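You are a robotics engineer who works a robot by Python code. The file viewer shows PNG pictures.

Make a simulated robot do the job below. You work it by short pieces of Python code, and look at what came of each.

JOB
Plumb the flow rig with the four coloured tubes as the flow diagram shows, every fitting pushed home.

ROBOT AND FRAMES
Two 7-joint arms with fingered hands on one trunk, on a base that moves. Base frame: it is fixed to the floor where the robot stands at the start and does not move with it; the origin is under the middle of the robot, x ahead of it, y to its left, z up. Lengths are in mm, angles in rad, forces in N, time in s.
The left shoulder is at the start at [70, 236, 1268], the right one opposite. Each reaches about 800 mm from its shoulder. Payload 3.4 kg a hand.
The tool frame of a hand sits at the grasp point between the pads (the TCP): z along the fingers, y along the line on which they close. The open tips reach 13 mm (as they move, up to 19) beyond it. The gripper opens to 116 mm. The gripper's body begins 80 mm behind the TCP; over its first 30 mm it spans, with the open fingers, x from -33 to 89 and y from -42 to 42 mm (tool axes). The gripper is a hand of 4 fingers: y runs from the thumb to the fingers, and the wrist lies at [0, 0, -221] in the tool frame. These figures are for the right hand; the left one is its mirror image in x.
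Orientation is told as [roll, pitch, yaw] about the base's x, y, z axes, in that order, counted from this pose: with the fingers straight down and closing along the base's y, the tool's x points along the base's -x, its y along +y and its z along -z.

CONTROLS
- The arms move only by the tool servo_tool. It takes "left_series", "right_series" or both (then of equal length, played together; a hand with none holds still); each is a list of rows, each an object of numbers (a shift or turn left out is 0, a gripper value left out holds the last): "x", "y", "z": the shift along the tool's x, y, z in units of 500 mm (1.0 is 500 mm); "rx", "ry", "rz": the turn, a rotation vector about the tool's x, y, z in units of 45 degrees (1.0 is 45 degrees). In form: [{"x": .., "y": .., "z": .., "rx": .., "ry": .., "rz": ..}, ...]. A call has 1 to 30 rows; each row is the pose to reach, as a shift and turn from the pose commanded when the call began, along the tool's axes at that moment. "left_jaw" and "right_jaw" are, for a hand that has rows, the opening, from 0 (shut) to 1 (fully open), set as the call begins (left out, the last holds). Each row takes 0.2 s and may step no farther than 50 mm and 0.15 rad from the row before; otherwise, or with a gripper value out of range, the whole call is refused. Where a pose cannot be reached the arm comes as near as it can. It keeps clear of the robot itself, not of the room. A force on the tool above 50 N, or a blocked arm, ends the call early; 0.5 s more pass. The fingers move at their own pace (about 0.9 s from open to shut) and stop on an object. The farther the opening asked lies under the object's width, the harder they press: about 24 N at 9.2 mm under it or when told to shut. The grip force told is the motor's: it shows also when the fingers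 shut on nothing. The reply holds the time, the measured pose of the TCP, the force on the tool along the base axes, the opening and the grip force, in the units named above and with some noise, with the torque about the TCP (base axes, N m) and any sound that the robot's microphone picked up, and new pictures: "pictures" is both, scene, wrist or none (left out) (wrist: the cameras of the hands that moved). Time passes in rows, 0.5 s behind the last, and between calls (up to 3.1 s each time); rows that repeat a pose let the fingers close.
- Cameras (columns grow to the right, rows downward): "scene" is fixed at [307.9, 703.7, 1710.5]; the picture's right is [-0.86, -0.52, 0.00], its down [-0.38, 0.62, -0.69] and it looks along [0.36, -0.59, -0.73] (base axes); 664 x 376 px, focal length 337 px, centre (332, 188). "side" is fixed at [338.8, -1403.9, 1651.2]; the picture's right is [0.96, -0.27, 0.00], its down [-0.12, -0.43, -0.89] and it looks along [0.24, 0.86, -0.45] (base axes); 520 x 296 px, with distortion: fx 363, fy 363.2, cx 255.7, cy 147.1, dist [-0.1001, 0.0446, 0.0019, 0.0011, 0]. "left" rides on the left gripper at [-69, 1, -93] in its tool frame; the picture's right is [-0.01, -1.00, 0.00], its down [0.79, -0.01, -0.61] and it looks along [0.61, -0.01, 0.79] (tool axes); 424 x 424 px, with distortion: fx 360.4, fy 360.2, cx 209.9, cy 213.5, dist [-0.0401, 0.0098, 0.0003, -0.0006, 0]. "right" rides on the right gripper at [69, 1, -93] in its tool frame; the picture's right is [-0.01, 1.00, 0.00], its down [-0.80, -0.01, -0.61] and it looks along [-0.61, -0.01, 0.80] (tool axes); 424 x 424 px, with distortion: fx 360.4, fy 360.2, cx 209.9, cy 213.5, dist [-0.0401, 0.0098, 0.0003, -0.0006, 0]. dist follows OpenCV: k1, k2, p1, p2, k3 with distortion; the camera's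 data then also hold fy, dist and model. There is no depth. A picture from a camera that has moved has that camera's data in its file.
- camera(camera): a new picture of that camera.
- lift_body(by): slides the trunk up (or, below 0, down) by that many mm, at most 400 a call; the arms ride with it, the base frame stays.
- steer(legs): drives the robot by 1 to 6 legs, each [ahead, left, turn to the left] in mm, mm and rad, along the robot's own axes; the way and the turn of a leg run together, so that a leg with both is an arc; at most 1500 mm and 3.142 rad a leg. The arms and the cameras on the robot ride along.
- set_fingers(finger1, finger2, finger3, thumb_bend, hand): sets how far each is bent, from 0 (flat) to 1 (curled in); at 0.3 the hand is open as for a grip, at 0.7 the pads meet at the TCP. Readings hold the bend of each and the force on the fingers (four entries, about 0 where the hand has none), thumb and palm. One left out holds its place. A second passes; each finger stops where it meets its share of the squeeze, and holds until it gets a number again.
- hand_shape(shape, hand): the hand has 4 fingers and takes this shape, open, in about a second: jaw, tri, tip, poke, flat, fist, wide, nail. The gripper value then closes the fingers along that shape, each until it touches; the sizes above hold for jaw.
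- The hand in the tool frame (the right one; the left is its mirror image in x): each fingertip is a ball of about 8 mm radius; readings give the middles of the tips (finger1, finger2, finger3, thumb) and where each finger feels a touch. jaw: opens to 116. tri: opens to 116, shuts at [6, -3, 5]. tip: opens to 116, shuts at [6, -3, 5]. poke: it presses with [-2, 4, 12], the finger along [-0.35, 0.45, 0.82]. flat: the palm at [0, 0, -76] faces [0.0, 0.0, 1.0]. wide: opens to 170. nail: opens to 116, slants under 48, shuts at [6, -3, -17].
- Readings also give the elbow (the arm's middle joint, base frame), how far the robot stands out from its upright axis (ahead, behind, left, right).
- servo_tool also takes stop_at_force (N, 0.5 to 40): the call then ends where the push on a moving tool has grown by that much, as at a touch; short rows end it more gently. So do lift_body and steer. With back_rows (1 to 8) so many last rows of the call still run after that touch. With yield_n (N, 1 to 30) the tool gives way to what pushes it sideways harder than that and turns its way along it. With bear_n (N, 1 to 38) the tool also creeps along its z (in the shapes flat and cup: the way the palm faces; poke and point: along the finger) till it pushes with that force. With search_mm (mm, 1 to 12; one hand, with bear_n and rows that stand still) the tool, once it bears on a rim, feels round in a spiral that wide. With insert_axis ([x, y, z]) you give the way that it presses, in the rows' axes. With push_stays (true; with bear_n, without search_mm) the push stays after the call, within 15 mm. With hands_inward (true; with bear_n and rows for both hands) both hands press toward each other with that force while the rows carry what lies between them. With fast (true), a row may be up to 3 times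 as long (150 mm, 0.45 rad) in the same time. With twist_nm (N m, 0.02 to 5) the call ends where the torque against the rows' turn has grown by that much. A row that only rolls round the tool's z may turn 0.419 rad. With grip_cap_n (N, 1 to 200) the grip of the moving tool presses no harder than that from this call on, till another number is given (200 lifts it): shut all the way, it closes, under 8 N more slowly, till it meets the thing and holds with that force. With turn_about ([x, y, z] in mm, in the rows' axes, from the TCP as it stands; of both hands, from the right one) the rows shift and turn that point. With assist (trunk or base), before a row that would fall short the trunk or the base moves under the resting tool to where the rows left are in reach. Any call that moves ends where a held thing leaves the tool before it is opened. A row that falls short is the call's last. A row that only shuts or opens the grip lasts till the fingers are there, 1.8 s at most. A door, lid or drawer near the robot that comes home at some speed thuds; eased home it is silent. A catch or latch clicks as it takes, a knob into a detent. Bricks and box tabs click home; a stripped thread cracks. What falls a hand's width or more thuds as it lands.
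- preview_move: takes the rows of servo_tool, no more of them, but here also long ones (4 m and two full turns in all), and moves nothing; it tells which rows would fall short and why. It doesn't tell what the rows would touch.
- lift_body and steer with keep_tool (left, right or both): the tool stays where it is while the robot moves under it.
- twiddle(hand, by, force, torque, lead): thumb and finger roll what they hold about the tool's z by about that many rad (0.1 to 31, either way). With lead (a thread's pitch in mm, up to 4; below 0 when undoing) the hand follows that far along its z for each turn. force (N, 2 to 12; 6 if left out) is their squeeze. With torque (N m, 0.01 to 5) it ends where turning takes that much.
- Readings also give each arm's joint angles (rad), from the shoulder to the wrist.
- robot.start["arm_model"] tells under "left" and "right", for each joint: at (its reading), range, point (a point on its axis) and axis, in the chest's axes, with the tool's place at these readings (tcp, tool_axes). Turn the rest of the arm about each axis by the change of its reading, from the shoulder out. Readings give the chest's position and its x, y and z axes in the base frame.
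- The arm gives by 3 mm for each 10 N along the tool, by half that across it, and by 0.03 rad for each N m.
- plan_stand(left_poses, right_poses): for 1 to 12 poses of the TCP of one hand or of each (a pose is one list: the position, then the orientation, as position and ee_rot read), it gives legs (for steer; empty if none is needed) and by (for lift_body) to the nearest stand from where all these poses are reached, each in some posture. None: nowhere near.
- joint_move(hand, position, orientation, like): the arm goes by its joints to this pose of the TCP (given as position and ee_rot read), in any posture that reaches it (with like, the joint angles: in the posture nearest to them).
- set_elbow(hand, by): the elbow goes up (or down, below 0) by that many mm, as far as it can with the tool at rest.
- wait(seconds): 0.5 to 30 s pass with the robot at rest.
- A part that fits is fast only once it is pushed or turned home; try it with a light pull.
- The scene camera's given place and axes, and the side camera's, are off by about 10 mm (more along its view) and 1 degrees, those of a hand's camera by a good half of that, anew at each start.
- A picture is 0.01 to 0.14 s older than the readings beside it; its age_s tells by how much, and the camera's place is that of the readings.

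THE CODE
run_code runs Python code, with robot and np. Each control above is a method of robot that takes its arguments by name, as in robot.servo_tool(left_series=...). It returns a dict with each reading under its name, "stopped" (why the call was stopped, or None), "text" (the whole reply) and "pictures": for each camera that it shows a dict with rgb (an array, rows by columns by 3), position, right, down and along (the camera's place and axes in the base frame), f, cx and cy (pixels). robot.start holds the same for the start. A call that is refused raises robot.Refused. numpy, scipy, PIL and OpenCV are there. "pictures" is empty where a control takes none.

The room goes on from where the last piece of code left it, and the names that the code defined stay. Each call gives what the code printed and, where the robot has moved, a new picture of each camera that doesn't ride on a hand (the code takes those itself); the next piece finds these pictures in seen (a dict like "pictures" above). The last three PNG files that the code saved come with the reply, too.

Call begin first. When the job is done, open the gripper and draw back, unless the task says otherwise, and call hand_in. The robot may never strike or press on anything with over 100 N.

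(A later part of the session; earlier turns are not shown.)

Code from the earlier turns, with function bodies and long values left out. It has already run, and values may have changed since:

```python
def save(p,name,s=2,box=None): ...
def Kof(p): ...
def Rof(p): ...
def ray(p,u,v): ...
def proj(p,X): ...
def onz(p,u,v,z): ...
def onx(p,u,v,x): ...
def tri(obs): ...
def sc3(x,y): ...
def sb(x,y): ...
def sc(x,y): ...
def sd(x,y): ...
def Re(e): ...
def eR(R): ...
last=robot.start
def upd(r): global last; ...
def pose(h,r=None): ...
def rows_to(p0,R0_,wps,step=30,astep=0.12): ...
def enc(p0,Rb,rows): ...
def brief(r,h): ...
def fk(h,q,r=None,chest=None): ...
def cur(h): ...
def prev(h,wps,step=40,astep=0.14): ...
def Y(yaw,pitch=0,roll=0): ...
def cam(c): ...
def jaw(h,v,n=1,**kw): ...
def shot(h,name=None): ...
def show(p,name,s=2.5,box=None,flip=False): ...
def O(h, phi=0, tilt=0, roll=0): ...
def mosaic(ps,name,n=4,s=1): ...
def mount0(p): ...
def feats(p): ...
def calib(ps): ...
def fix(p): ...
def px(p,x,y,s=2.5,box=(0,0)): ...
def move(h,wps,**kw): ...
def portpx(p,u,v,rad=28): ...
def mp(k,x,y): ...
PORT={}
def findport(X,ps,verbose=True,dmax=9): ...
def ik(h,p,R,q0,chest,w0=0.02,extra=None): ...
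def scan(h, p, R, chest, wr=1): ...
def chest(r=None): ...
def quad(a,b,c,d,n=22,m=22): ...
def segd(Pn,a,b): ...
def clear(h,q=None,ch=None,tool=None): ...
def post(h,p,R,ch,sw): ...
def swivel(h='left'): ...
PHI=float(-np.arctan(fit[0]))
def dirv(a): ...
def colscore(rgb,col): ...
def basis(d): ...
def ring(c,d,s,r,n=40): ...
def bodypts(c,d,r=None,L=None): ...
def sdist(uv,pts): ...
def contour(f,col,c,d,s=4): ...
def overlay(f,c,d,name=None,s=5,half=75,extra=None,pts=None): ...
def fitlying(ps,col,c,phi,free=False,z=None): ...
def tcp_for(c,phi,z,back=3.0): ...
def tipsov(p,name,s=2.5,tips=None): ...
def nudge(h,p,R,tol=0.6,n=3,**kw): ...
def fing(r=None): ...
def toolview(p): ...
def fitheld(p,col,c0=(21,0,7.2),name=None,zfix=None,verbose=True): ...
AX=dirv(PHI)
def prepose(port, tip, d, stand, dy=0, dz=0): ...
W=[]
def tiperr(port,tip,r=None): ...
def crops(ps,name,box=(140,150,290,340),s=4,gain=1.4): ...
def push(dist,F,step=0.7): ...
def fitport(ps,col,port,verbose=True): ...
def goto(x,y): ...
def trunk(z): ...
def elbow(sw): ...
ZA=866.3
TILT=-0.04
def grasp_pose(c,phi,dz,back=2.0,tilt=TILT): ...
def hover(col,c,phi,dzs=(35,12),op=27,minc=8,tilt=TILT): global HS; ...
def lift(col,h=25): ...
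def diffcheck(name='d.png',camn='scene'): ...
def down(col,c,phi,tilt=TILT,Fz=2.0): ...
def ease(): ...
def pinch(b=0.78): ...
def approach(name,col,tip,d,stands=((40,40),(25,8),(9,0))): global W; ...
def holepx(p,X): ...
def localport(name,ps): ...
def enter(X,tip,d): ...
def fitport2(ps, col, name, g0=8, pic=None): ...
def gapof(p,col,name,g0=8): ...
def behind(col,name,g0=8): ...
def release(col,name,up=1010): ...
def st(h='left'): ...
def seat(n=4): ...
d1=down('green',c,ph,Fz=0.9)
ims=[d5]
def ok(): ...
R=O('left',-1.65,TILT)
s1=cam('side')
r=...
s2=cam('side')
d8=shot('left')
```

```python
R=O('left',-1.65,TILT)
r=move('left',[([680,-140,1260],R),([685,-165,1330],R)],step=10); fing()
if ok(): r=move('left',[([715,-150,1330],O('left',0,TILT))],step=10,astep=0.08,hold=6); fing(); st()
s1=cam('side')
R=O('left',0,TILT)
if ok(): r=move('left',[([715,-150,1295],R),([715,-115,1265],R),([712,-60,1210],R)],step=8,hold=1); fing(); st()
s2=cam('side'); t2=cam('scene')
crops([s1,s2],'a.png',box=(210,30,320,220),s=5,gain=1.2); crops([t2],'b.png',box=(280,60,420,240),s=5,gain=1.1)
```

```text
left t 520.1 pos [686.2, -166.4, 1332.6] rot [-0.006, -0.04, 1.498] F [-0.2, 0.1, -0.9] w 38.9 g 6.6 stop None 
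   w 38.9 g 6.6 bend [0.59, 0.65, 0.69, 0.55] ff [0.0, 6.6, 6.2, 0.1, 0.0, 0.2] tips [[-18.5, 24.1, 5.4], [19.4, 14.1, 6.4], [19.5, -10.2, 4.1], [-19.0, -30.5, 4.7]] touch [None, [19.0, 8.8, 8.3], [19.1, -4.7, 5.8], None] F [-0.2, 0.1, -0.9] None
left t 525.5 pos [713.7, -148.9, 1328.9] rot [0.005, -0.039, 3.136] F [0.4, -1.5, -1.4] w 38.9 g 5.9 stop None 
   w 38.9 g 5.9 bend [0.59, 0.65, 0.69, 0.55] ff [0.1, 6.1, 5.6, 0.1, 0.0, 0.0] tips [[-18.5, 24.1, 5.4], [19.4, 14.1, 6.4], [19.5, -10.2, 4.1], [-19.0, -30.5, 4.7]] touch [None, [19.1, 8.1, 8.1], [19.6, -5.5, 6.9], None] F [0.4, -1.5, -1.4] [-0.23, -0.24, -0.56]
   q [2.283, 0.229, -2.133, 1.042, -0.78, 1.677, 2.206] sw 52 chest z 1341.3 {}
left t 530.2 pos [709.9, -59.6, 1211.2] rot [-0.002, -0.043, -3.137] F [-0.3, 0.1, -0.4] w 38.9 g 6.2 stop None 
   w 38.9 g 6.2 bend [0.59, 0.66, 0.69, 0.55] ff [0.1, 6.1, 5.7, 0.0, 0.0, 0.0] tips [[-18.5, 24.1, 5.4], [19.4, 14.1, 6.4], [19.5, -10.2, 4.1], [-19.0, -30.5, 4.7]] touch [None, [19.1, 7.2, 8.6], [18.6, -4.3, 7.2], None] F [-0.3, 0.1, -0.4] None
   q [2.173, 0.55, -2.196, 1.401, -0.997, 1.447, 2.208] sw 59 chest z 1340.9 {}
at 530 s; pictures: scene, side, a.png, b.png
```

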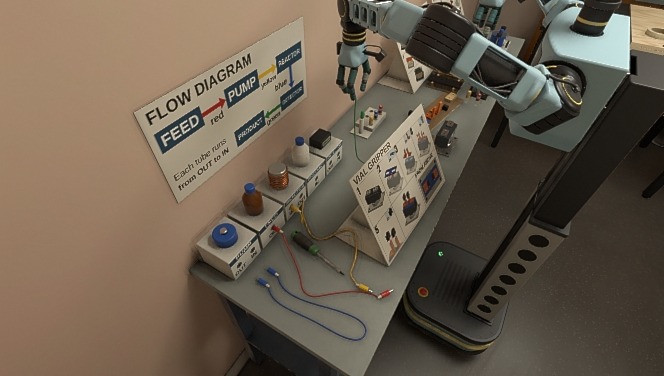

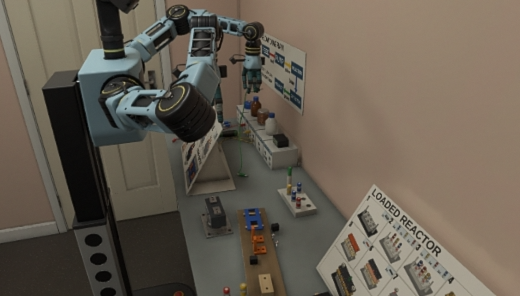

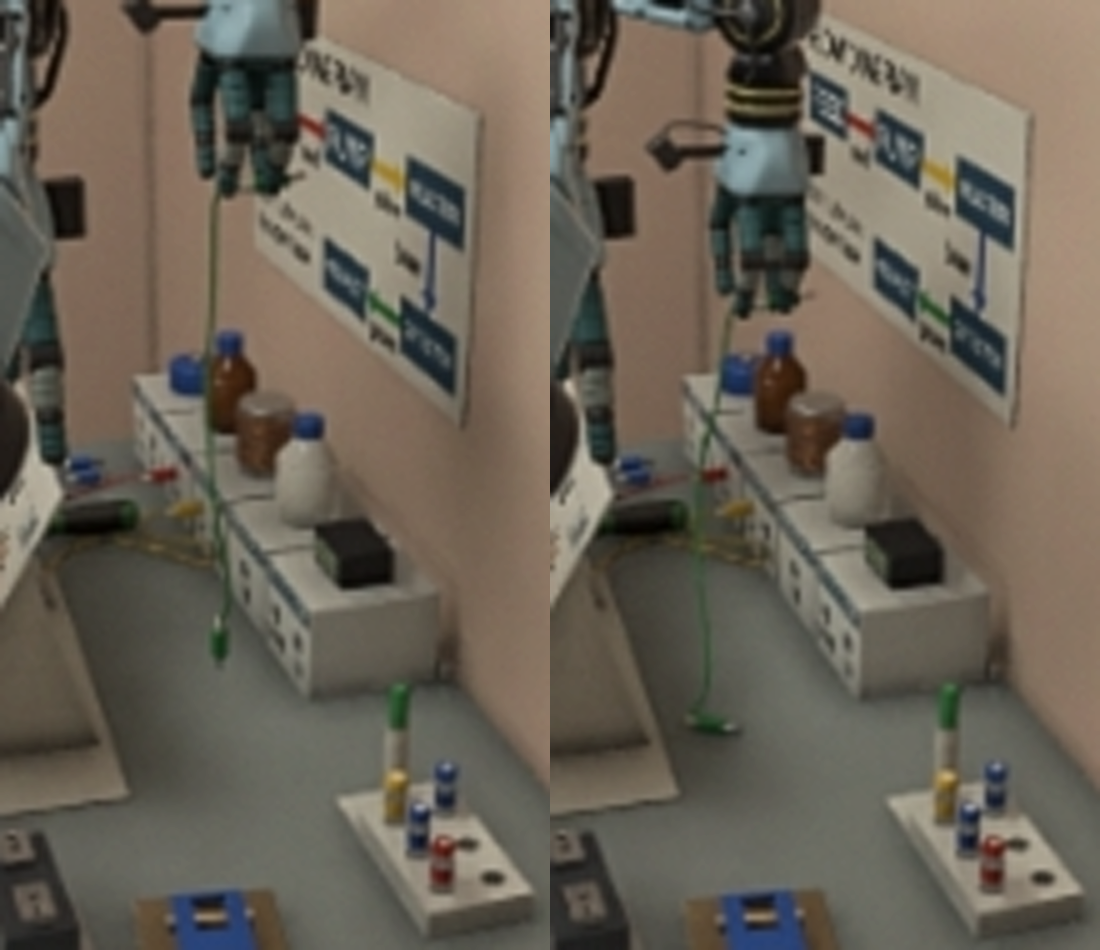

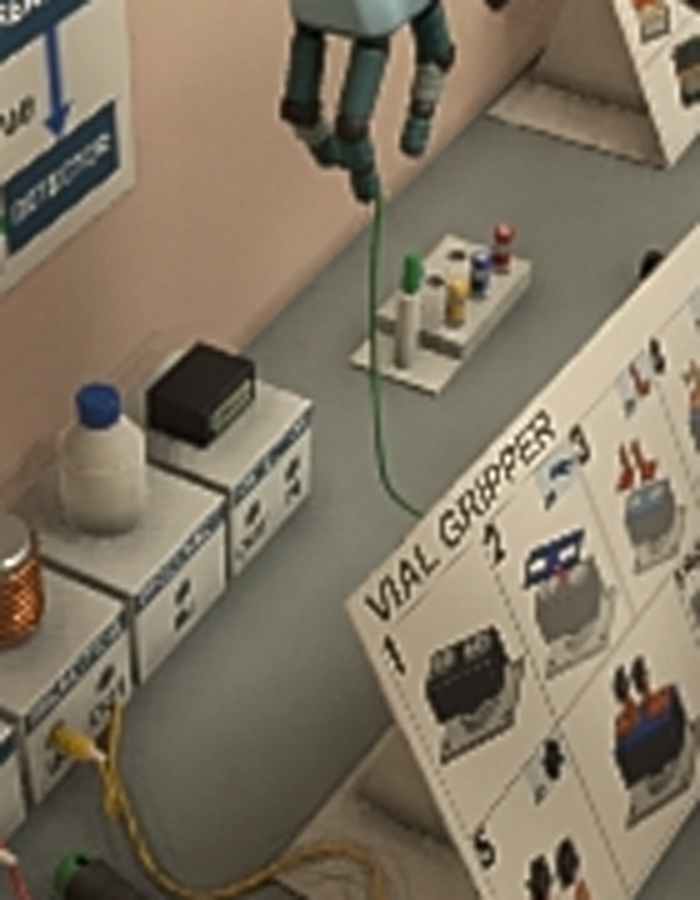

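```python
R=O('left',0,TILT)
r=move('left',[([708,0,1120],R),([705,40,1020],R)],step=10,hold=1); fing(); st()
d9=shot('left'); fitheld(d9,'green',c0=(21,2,7.3),name='b.png'); crops([ims[-1],d9],'a.png',box=(150,130,280,310),s=5,gain=1.1)
crops([cam('side')],'c.png',box=(210,90,320,220),s=7,gain=1.2)
```

```text
left t 536.5 pos [706.6, 40.0, 1017.9] rot [0.001, -0.035, -3.14] F [-0.4, 0.4, 0.7] w 38.9 g 6.1 stop None 
   w 38.9 g 6.1 bend [0.59, 0.66, 0.69, 0.55] ff [0.0, 6.1, 5.7, 0.0, 0.1, 0.1] tips [[-18.5, 24.1, 5.4], [19.4, 14.1, 6.4], [18.6, -9.5, 3.9], [-19.0, -30.5, 4.7]] touch [None, [18.8, 8.7, 8.6], [18.9, -4.7, 7.4], None] F [-0.4, 0.4, 0.7] None
   q [1.772, 0.794, -2.176, 1.415, -1.325, 1.173, 2.089] sw 65 chest z 1335.0 {'easel': ('cam', 50), 'bottles': ('hand', 65)}
held centre [24.7  1.5 13.6] yaw -0.001 pitch(down+) -0.264 tip [50.8  1.5  6.7] med 0.39
at 537 s; pictures: scene, side, b.png, a.png, c.png
```

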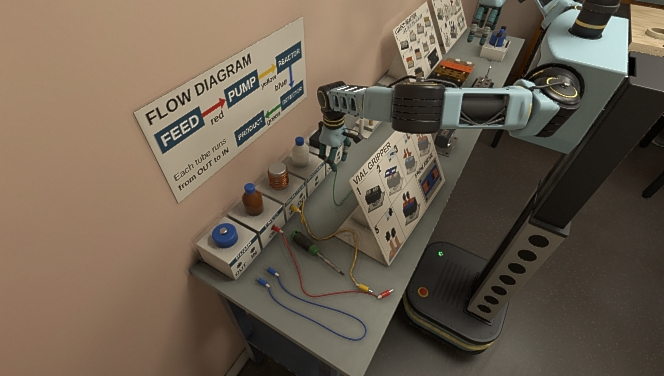

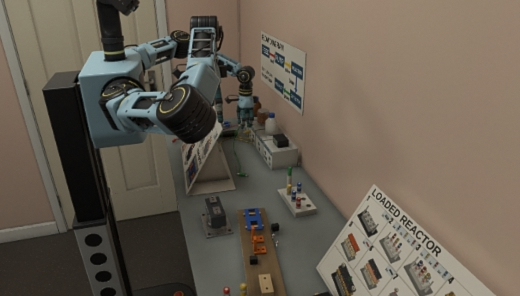

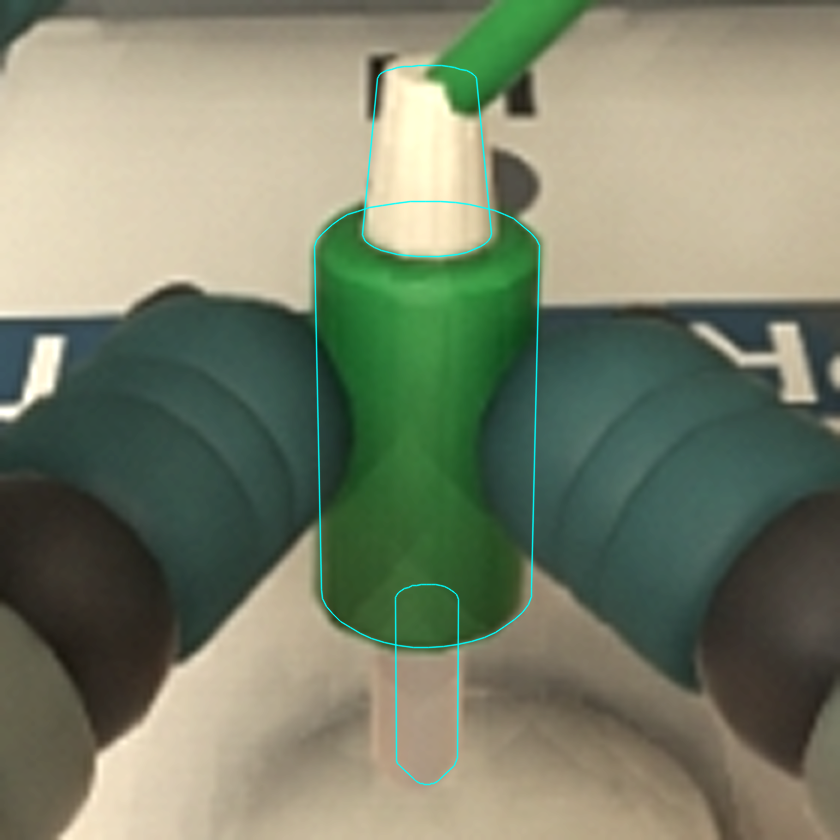

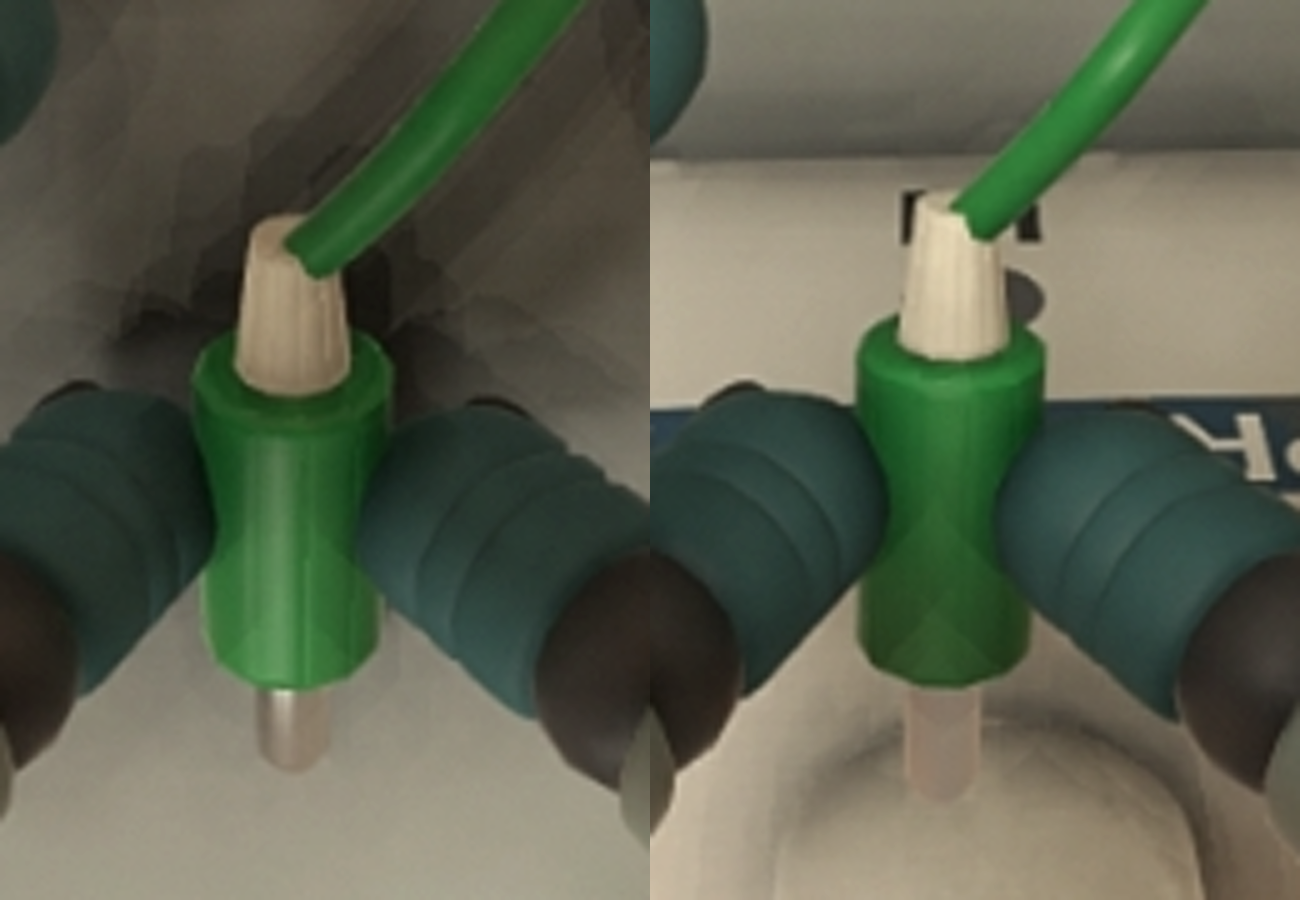

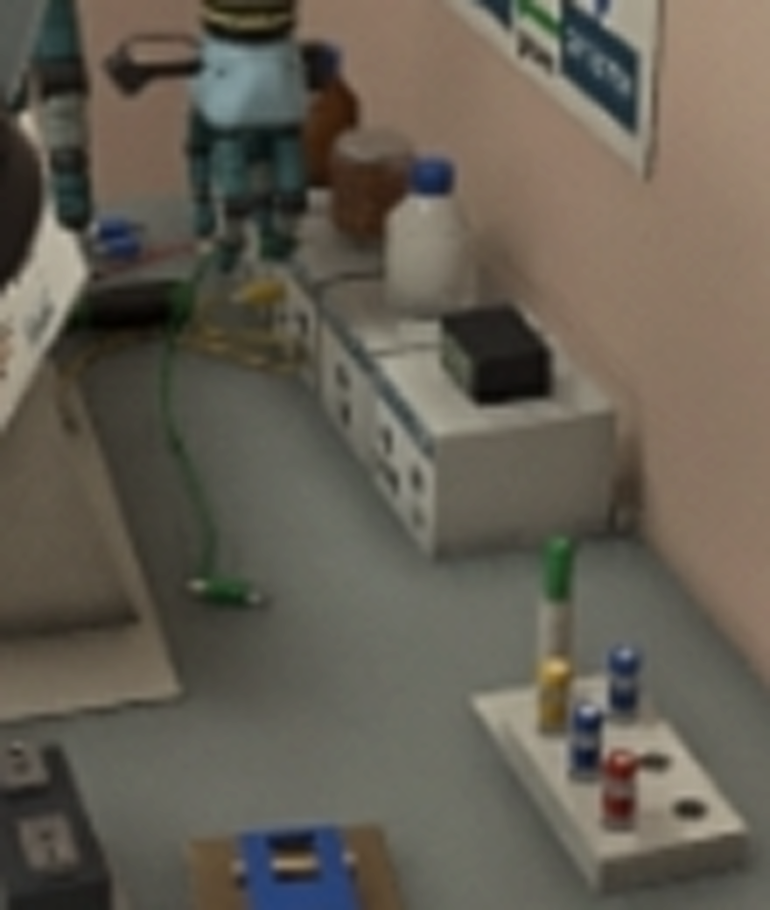

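```python
elbow(56)
r=move('left',[([698,45,940],R),([698,45,895],R)],step=10,hold=1); fing(); st()
r=move('left',[([698,45,877],R)],step=1.5,stop_at_force=3,quiet=True); brief(r,'left'); fing()
r=upd(robot.set_fingers(hand='left',finger2=0.6,finger3=0.6))
e1=shot('left')
r=move('left',[([698,45,905],R)],step=8,hold=1)
e2=shot('left'); mosaic([e1,e2],'a.png',2,1.6)
```

```text
left t 541.3 pos [698.5, 47.2, 896.7] rot [-0.001, -0.04, -3.142] F [-0.6, -0.5, -0.5] w 38.9 g 5.4 stop None 
   w 38.9 g 5.4 bend [0.59, 0.66, 0.7, 0.55] ff [0.0, 6.0, 5.6, 0.0, 0.1, 0.1] tips [[-18.5, 24.1, 5.4], [19.8, 12.9, 7.0], [18.6, -9.5, 3.9], [-19.0, -30.5, 4.7]] touch [None, [19.7, 7.8, 7.5], [19.0, -4.4, 7.0], None] F [-0.6, -0.5, -0.5] None
   q [1.447, 0.681, -2.154, 1.18, -1.368, 0.96, 2.019] sw 61 chest z 1340.2 {'easel': ('fore', 30), 'mods': ('hand', 38), 'bottles': ('hand', 50)}
left t 544.8 pos [697.1, 42.9, 878.6] rot [-0.001, -0.04, -3.142] F [0.7, 0.1, 0.5] w 38.9 g 6.4 stop stopped in row 14 (left hand): the force on the tool changed by as much as was asked; the commanded pose now lies on the row's line, as far along as the tool got 
   w 38.9 g 6.4 bend [0.59, 0.66, 0.7, 0.55] ff [0.1, 6.5, 6.4, 0.1, 0.0, 0.1] tips [[-18.5, 24.1, 5.4], [19.8, 12.9, 7.0], [18.6, -9.5, 3.9], [-19.0, -30.5, 4.7]] touch [None, [18.7, 8.2, 8.0], [19.3, -3.9, 6.9], None] F [0.7, 0.1, 0.5] None
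left t 547.5 pos [698.1, 45.8, 903.9] rot [-0.001, -0.04, -3.142] F [-0.2, 0.1, -0.5] w 38.9 g 0.0 stop None
at 548 s; pictures: scene, side, a.png
```

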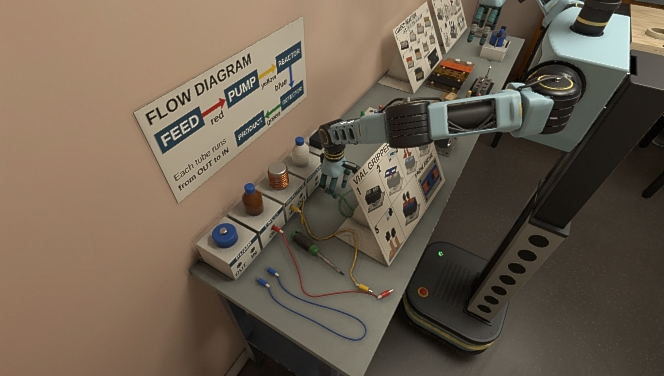

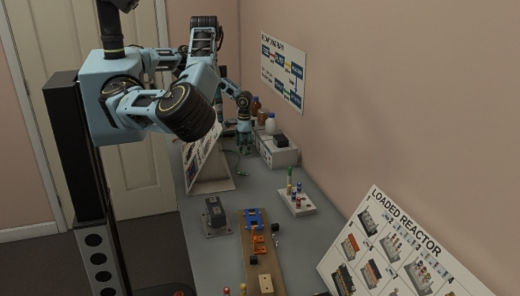

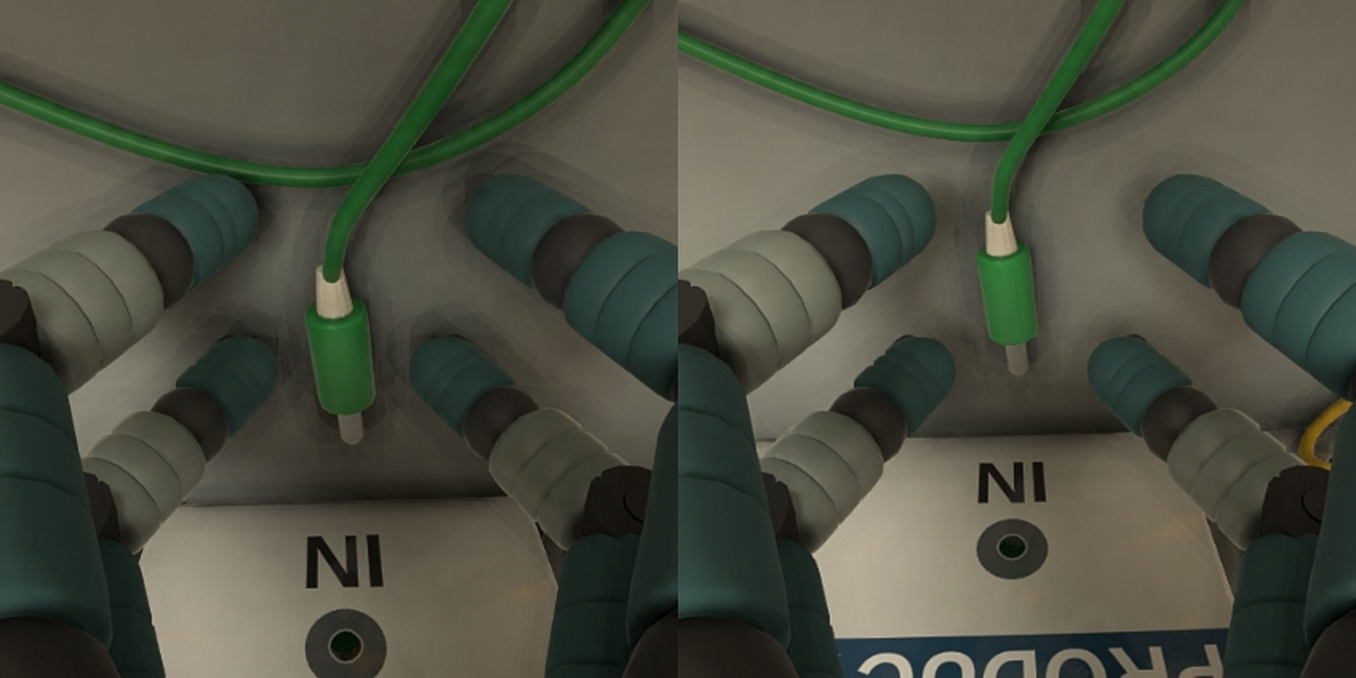

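```python
def grip(col):
    ease()
    r=upd(robot.set_fingers(hand='left',finger2=0.70,finger3=0.70)); fing()
    r=upd(robot.servo_tool(left_series=[dict(z=-z/500) for z in (1,2,3,4,6,8,8)])); fing()
    a=shot('left')
    if r['stopped'] or min(last['left_finger forces'][1:3])<0.8: print('NO GRIP'); crops([a],'a.png'); return None
    for b in (0.72,0.75):
        r=upd(robot.set_fingers(hand='left',finger2=b,finger3=b)); fing()
    s=shot('left'); cc,d=fitheld(s,col,c0=(21,0,7.5))
    crops([d1,a,s],'a.png',box=(150,130,280,310),s=3.5,gain=1.15)
    return s,cc,d
c,ph,_,_=fitlying([e2],'green',[716,44,ZA],0.15,z=ZA)
c,ph=hover('green',c,ph,dzs=(14,),op=27)
d1=down('green',c,ph,Fz=0.9)
out=grip('green')
```

```text
fit [715.4  42.3 866.3] phi 0.111 r 7.00 L 26.00 med 1.13
left t 549.1 pos [695.6, 41.8, 888.8] rot [-0.001, -0.045, -3.027] F [-0.3, 0.4, 0.8] w 24.7 g 0.0 stop None 
   q [1.428, 0.668, -2.15, 1.173, -1.37, 0.948, 2.14] sw 61 chest z 1340.2 {'easel': ('fore', 25), 'mods': ('hand', 36), 'bottles': ('hand', 51)}
fit [717.6  44.1 866.3] phi 0.133 r 7.00 L 26.00 med 0.55
   z 876.2 F [0.19, 0.04, -0.14] ff [0.1, 0.0, 0.0, 0.0, 0.0] None
   z 876.8 F [0.21, -0.19, -0.05] ff [0.0, 0.0, 0.0, 0.0, 0.1] None
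   z 876.7 F [0.01, -0.05, 1.24] ff [0.0, 0.0, 0.1, 0.0, 0.0] None
   q [1.393, 0.644, -2.147, 1.129, -1.37, 0.929, 2.145] sw 60 chest z 1340.2 {'easel': ('fore', 17), 'mods': ('hand', 31), 'bottles': ('wrist', 48)}
held centre [24.7 -0.7 12.2] yaw 0.011 pitch(down+) -0.096 tip [51.6 -0.4  9.6] med 0.35
   z 877.3 F [0.21, -0.16, 0.69] ff [0.1, 0.1, 0.1, 0.1, 0.0]
   w 27.8 g 7.6 bend [0.61, 0.67, 0.66, 0.61] ff [0.0, 7.0, 7.9, 0.0, 0.0, 0.0] tips [[-19.1, 21.5, 4.9], [18.5, 11.0, 6.0], [19.2, -13.6, 7.3], [-18.8, -23.0, 4.8]] touch [None, [19.3, 6.5, 6.7], [18.5, -8.1, 7.8], None] F [0.2, 0.2, 2.0] [0.05, -0.39, 0.9]
   w 27.8 g 6.6 bend [0.61, 0.68, 0.65, 0.61] ff [0.0, 6.1, 6.4, 0.0, 0.1, 0.1] tips [[-19.1, 21.5, 4.9], [18.5, 11.0, 6.0], [19.5, -14.5, 6.8], [-18.8, -23.0, 4.8]] touch [None, [18.6, 5.2, 7.1], [19.3, -8.2, 8.3], None] F [-0.1, -0.1, -0.6] None
   w 27.8 g 4.7 bend [0.61, 0.67, 0.66, 0.61] ff [0.0, 4.9, 5.1, 0.0, 0.1, 0.0] tips [[-19.1, 21.5, 4.9], [18.2, 12.6, 5.0], [19.0, -13.9, 5.8], [-18.8, -23.0, 4.8]] touch [None, [19.5, 6.1, 7.5], [19.0, -7.0, 6.9], None] F [-0.7, -0.1, 0.6] [0.23, -0.15, -0.28]
   w 27.8 g 7.2 bend [0.61, 0.68, 0.66, 0.61] ff [0.0, 6.7, 7.1, 0.0, 0.0, 0.1] tips [[-19.1, 21.5, 4.9], [19.4, 10.8, 4.4], [19.0, -13.9, 5.8], [-18.8, -23.0, 4.8]] touch [None, [19.9, 6.4, 7.4], [19.3, -8.5, 7.3], None] F [0.8, 0.2, 0.3] [-0.22, 0.0, 0.01]
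held centre [22.7 -0.7 10.1] yaw 0.019 pitch(down+) -0.021 tip [49.7 -0.2  9.5] med 0.40
at 561 s; pictures: scene, side, a.png
```

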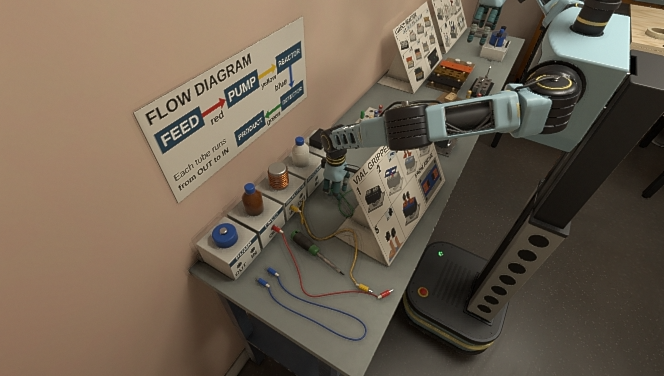

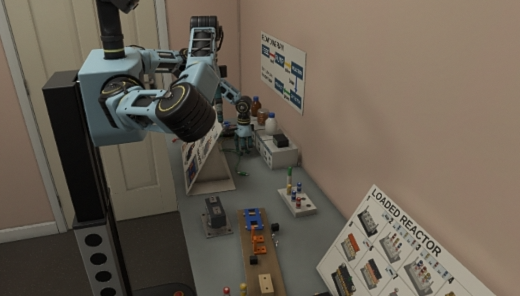

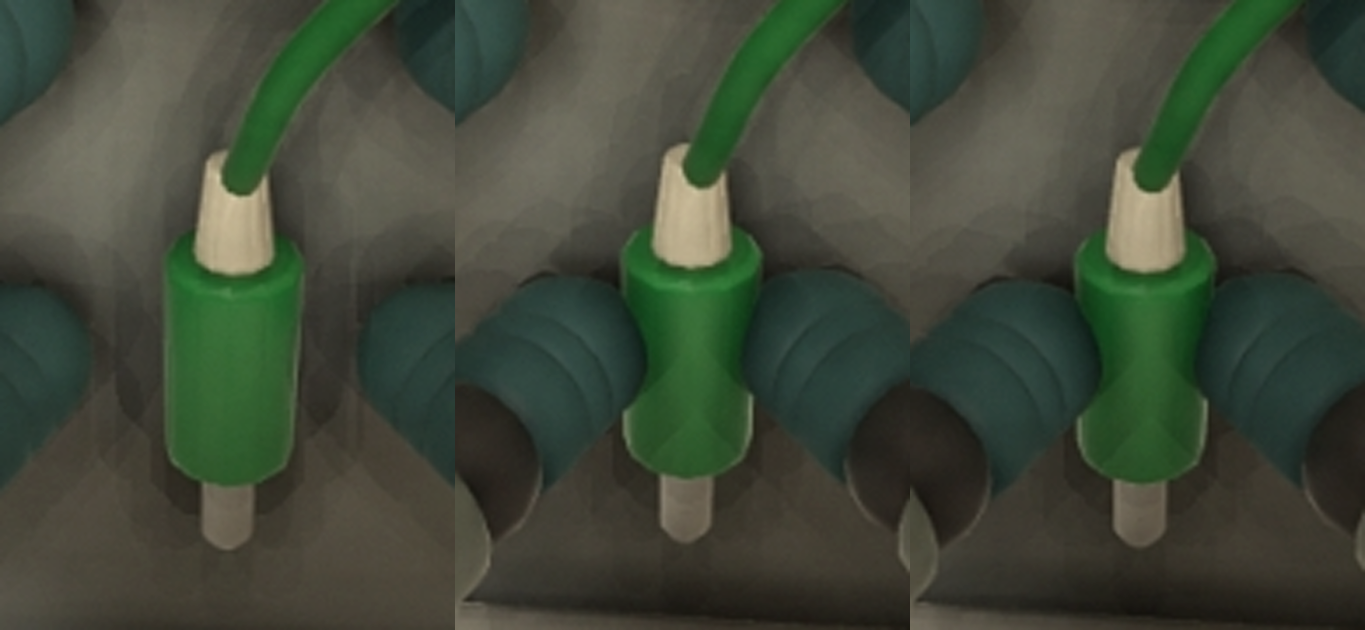

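```python
d=np.array([1,0.015,-0.04]);d/=np.linalg.norm(d); tip=np.array([49.0,-0.2,7.7])
def approach(name,col,tip,d,stands=((25,6),(9,0))):
    global W
    W=[]
    for stand,dz in stands:
        p,R=prepose(PORT[name],tip,d,stand,dz=dz)
        r=move('left',[(p,R)],step=8,hold=2,quiet=True)
        if r['stopped']: print('STOP',r['stopped']); return
        W.append(shot('left'))
    fing(); st()
    Xs=localport(name,W); print('prior',PORT[name]); fitheld(W[-1],col)
    X=Xs[-1].copy(); X[2]=(Xs[-1][2]+Xs[-2][2]+906.1)/3
    crops([W[-1],Wref],'a.png'); print('tiperr',tiperr(X,tip)); return X
Wref=W[-1]
p,R=pose('left'); r=move('left',[(p+[0,0,25],R)],step=6,quiet=True)
X=approach('PRin','green',tip,d)
```

```text
w 27.8 g 7.4 bend [0.61, 0.68, 0.66, 0.61] ff [0.0, 6.7, 7.0, 0.1, 0.0, 0.0] tips [[-19.1, 21.5, 4.9], [19.4, 10.8, 4.4], [19.0, -13.9, 5.8], [-18.8, -23.0, 4.8]] touch [None, [19.2, 5.8, 7.1], [19.2, -8.2, 6.9], None] F [0.0, -1.0, 0.4] [0.14, -0.27, 0.05]
   q [1.463, 0.653, -2.112, 1.129, -1.353, 1.026, 2.025] sw 63 chest z 1340.2 {'easel': ('fore', 49), 'mods': ('hand', 38), 'bottles': ('hand', 33)}
   port [772.8  43.4 905.8] score 55
   port [772.8  44.7 907. ] score 46
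prior [772.8  43.6 906.1]
held centre [23.7 -0.5 11.3] yaw 0.049 pitch(down+) -0.085 tip [50.5  0.8  9. ] med 0.57
tiperr [-9.8 -0.7  1.3]
at 565 s; pictures: scene, side, a.png
```

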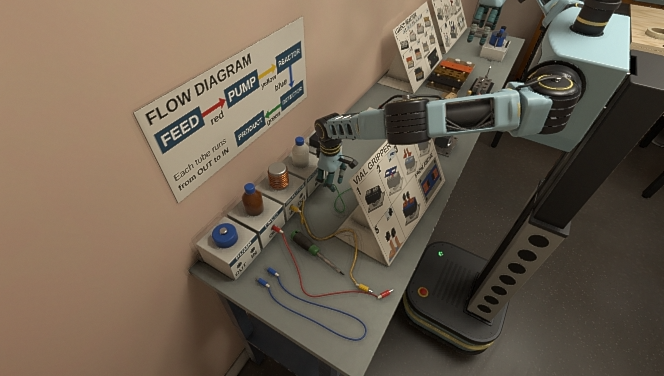

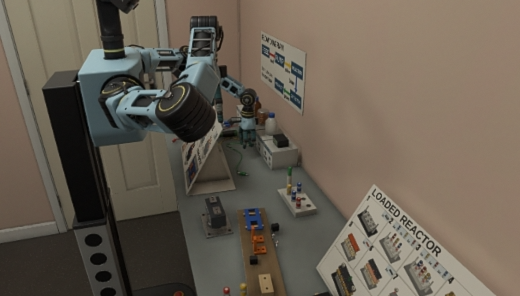

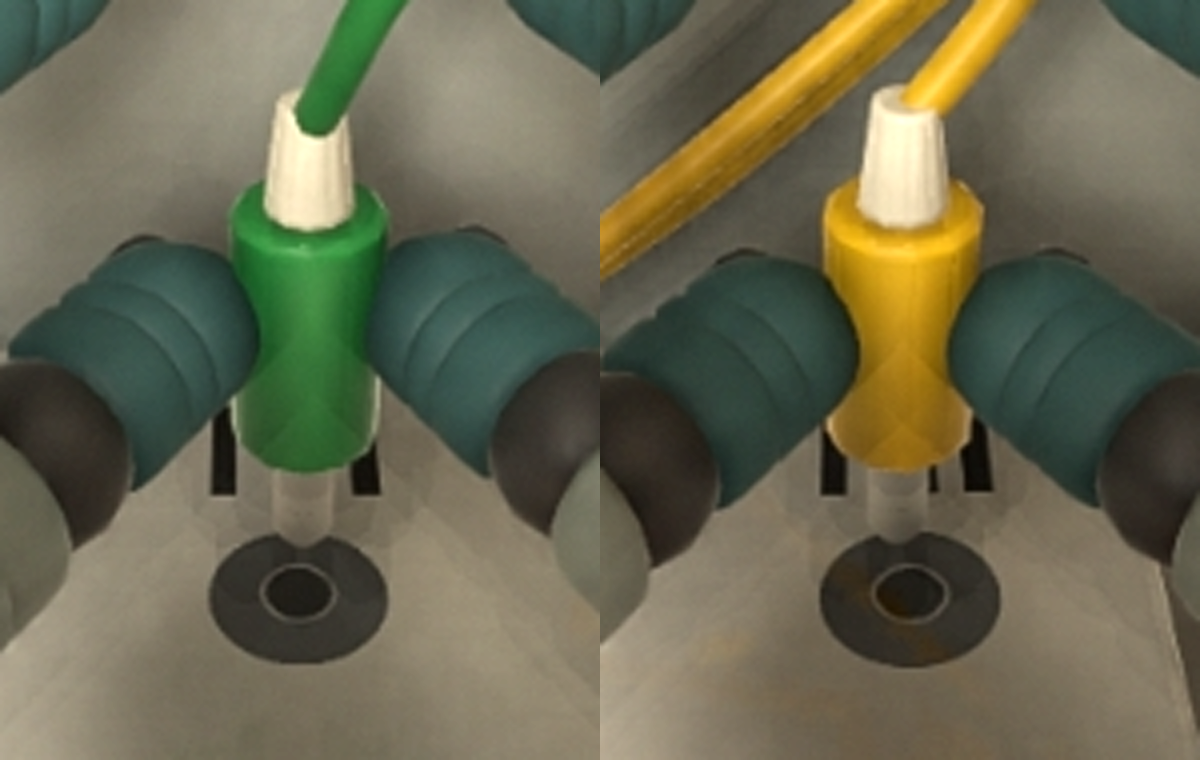

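```python
def enter(X,tip,d,F=6,depth=10,low=0.8):
    p,R=prepose(X,tip,d,4,dz=-0.3)
    r=move('left',[(p,R)],step=3,hold=1,quiet=True); print('   pre',tiperr(X,tip))
    a=shot('left')
    p,R=prepose(X,tip,d,-depth,dz=-low-1)
    r=move('left',[(p,R)],step=1.0,stop_at_force=F,quiet=True); brief(r,'left'); fing(); print('   in',tiperr(X,tip))
    b=shot('left'); fing(); crops([a,b],'a.png'); return b
print(onz(toolview(W[-1]),140+303.5/4-.5,150+535/4,7.7))
tip=np.array([49.0,-0.6,7.7])
q2=enter(X,tip,d,F=7)
```

```text
[49.5 -0.9  7.7]
   pre [-4.4 -1.1 -1.8]
left t 570.5 pos [734.1, 43.6, 914.4] rot [0.002, -0.041, -3.108] F [-4.2, -0.8, -0.2] w 27.8 g 6.4 stop None 
   w 27.8 g 6.4 bend [0.61, 0.68, 0.66, 0.61] ff [0.1, 7.0, 6.5, 0.0, 0.1, 0.1] tips [[-19.1, 21.5, 4.9], [19.4, 10.8, 4.4], [19.0, -13.9, 5.8], [-18.8, -23.0, 4.8]] touch [None, [19.0, 6.6, 7.1], [18.0, -8.9, 6.5], None] F [-4.2, -0.8, -0.2] None
   in [ 9.9  0.9 -1.6]
   w 27.8 g 6.2 bend [0.61, 0.68, 0.66, 0.61] ff [0.1, 6.9, 6.5, 0.1, 0.1, 0.0] tips [[-19.1, 21.5, 4.9], [19.4, 10.8, 4.4], [19.0, -13.9, 5.8], [-18.8, -23.0, 4.8]] touch [None, [19.5, 6.5, 6.8], [17.9, -8.1, 7.3], None] F [-4.9, -0.7, 0.2] [-4.72, -0.63, 0.38]
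at 571 s; pictures: scene, side, a.png
```

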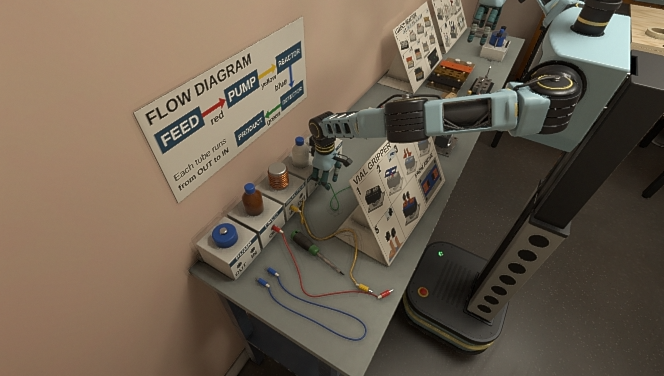

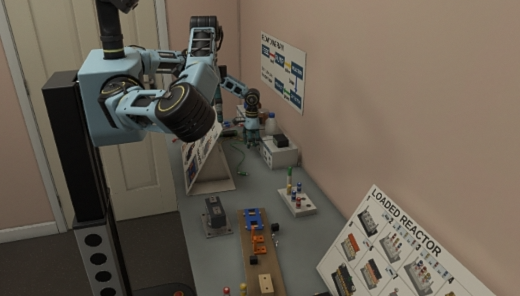

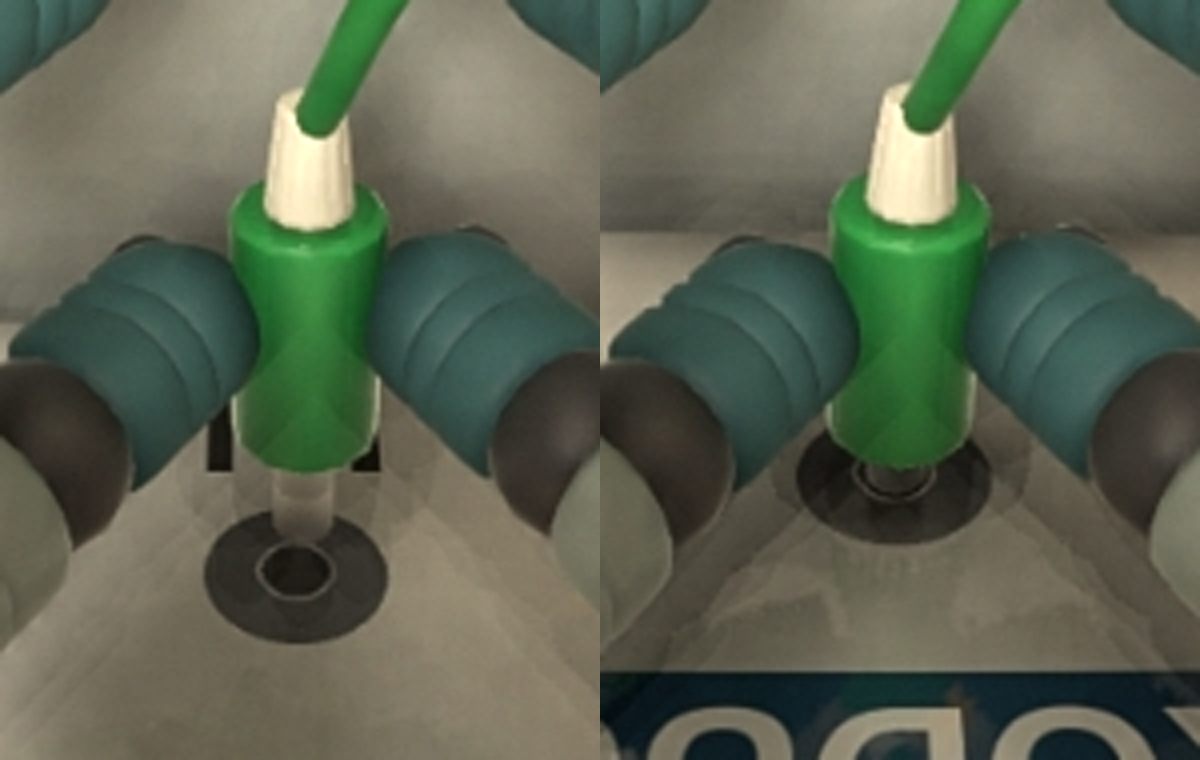

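```python
def home(col,name,F=17):
    r=upd(robot.servo_tool(left_series=[dict(x=-1.5/500)]*2))
    r=upd(robot.set_fingers(hand='left',finger1=0.54,thumb_bend=0.54,finger2=0.6,finger3=0.6))
    p,R=pose('left'); r=move('left',[(p-AX*3,O('left',PHI))],step=4,quiet=True)
    s1,s2,g=behind(col,name); st()
    if not(3<g<14): print('odd gap'); crops([s1,s2],'a.png',box=(130,120,300,350),s=4); return
    r=push(g+11,F,step=0.9); fing(); brief(r,'left')
    s3=shot('left'); print('tcp from face',((pose('left')[0]-PORT[name])@AX).round(1))
    crops([s1,s2,s3],'a.png',box=(140,120,290,350),s=3.2)
home('green','PRin')
```

```text
port [772.8  43.8 906.1] score 24 gap 7.0 yaw -0.026 med 1.96
   nudge err [-0.3  0.4  0.3] [1. 0. 1.] F [-0.2, -0.8, 0.0] 
   w 47.2 g 5.8 bend [0.54, 0.7, 0.7, 0.54] ff [0.1, 5.5, 5.0, 0.0, 0.0, 0.0] tips [[-19.1, 30.4, 5.1], [18.5, 9.0, 4.7], [19.7, -8.6, 4.0], [-18.8, -30.9, 4.7]] touch [None, [19.3, 2.0, 4.3], [19.5, -3.5, 3.6], None] F [0.6, -1.1, 0.0] [-0.38, -0.16, -0.19]
   q [1.463, 0.684, -2.124, 1.187, -1.401, 0.965, 2.058] sw 62 chest z 1341.6 {'easel': ('fore', 42), 'mods': ('hand', 39), 'bottles': ('hand', 41)}
push: moved 11.9 F [-17.1, -0.2, 0.0] [-16.5, -1.15, 0.37]  ['heard: snap']
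   w 47.2 g 11.2 bend [0.54, 0.7, 0.69, 0.54] ff [0.0, 12.2, 9.5, 0.0, 0.0, 0.0] tips [[-19.1, 30.4, 5.1], [18.5, 9.0, 4.7], [18.8, -9.4, 3.0], [-18.8, -30.9, 4.7]] touch [None, [22.2, 5.0, 5.5], [20.5, -4.2, 3.2], None] F [-17.1, -0.2, 0.0] [-16.5, -1.15, 0.37]
left t 581.7 pos [723.9, 43.0, 909.4] rot [-0.003, -0.01, -3.123] F [-17.1, -0.2, 0.0] w 47.2 g 11.2 stop None 
tcp from face -48.9
at 582 s; pictures: scene, side, a.png
```

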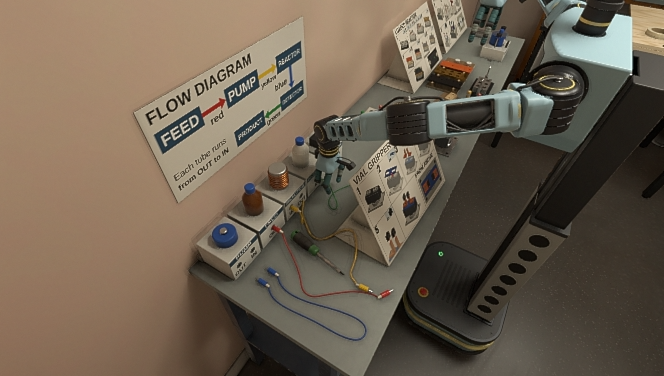

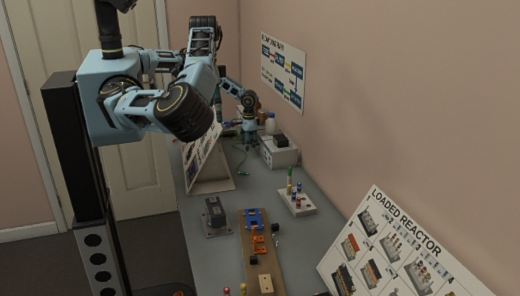

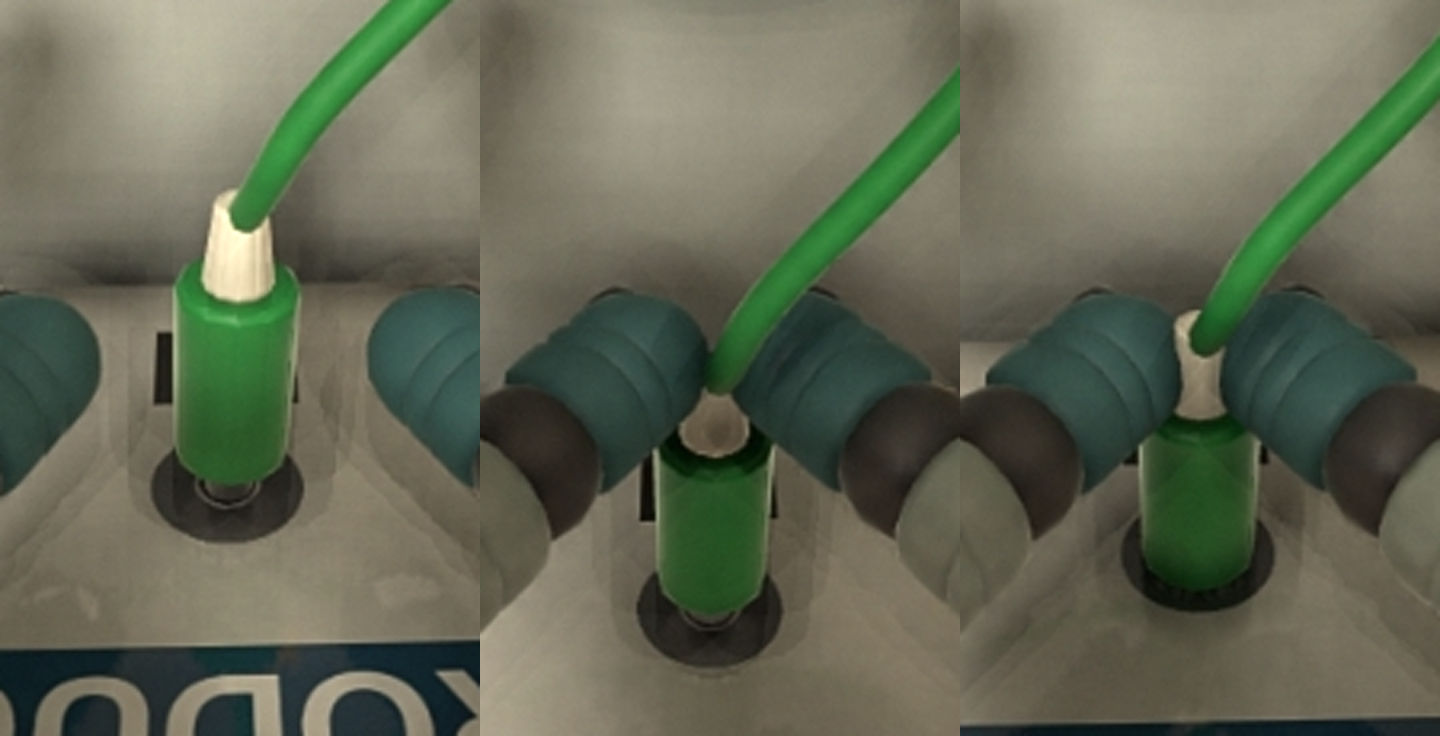

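```python
r=upd(robot.servo_tool(left_series=[dict(x=-4/500)]*2))
r=upd(robot.set_fingers(hand='left',finger2=0.55,finger3=0.55,finger1=0.48,thumb_bend=0.48))
a=shot('left')
p,R=pose('left'); r=move('left',[(p+AX*4+[0,0,18],R)],step=4,hold=1,stop_at_force=3); fing()
b=shot('left'); gapof(b,'green','PRin',1); mosaic([a,b],'a.png',2,1.7)
```

```text
left t 586.1 pos [729.5, 42.9, 925.9] rot [-0.001, -0.001, -3.122] F [0.3, 0.4, 0.0] w 64.5 g 0.0 stop None 
   w 64.5 g 0.0 bend [0.48, 0.55, 0.55, 0.48] ff [0.0, 0.0, 0.1, 0.0, 0.0, 0.0] tips [[-19.4, 39.8, 5.0], [19.3, 28.9, 3.6], [19.1, -30.5, 4.8], [-18.9, -40.0, 5.2]] touch None F [0.3, 0.4, 0.0] None
port [772.8  43.7 903.6] score 24 gap -0.2 yaw -0.003 med 1.31
at 587 s; pictures: scene, side, a.png
```

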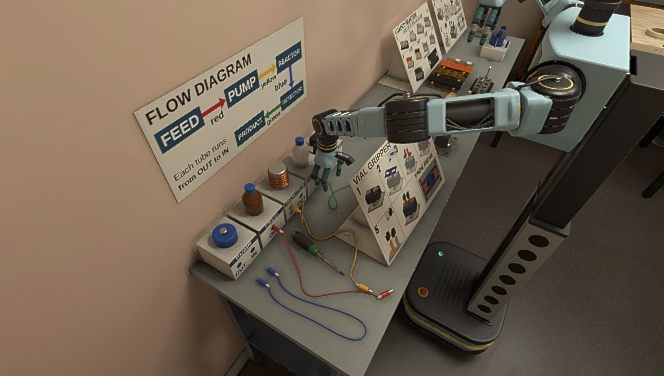

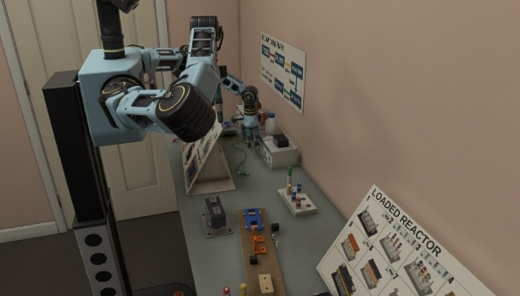

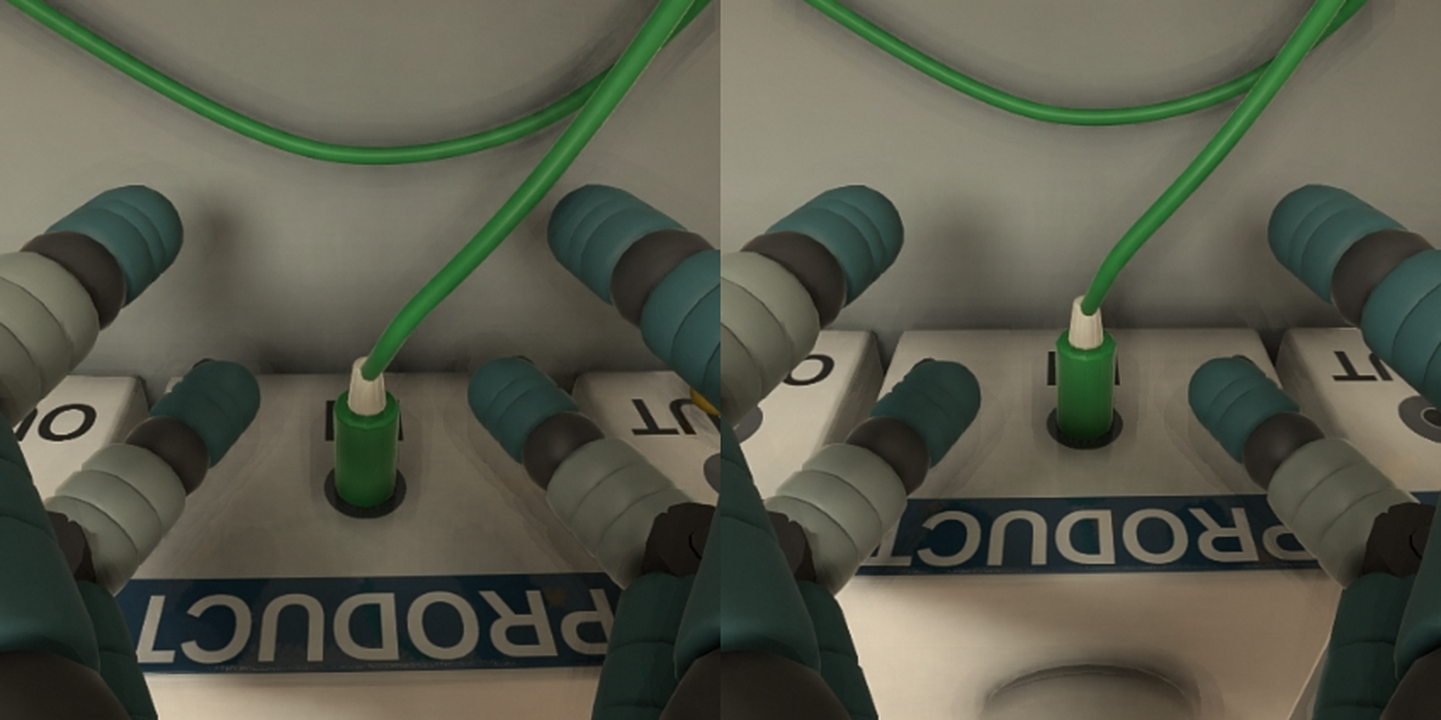

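```python
r=move('left',[([718,43,1010],O('left',0)),([700,0,1050],O('left',-0.8)),([685,-50,1040],O('left',-1.5))],step=15,jaw=1.0,hold=1); st()
G3=shot('left'); show(G3,'a.png')
```

```text
left t 591.4 pos [685.5, -48.9, 1040.0] rot [-0.002, 0.0, 1.636] F [0.1, 0.4, 0.1] w 115.1 g 0.1 stop None 
   q [1.719, 0.735, -2.019, 1.609, -1.471, 1.216, 0.895] sw 72 chest z 1345.4 {'easel': ('hand', 82), 'bottles': ('hand', 124)}
at 592 s; pictures: scene, side, a.png
```

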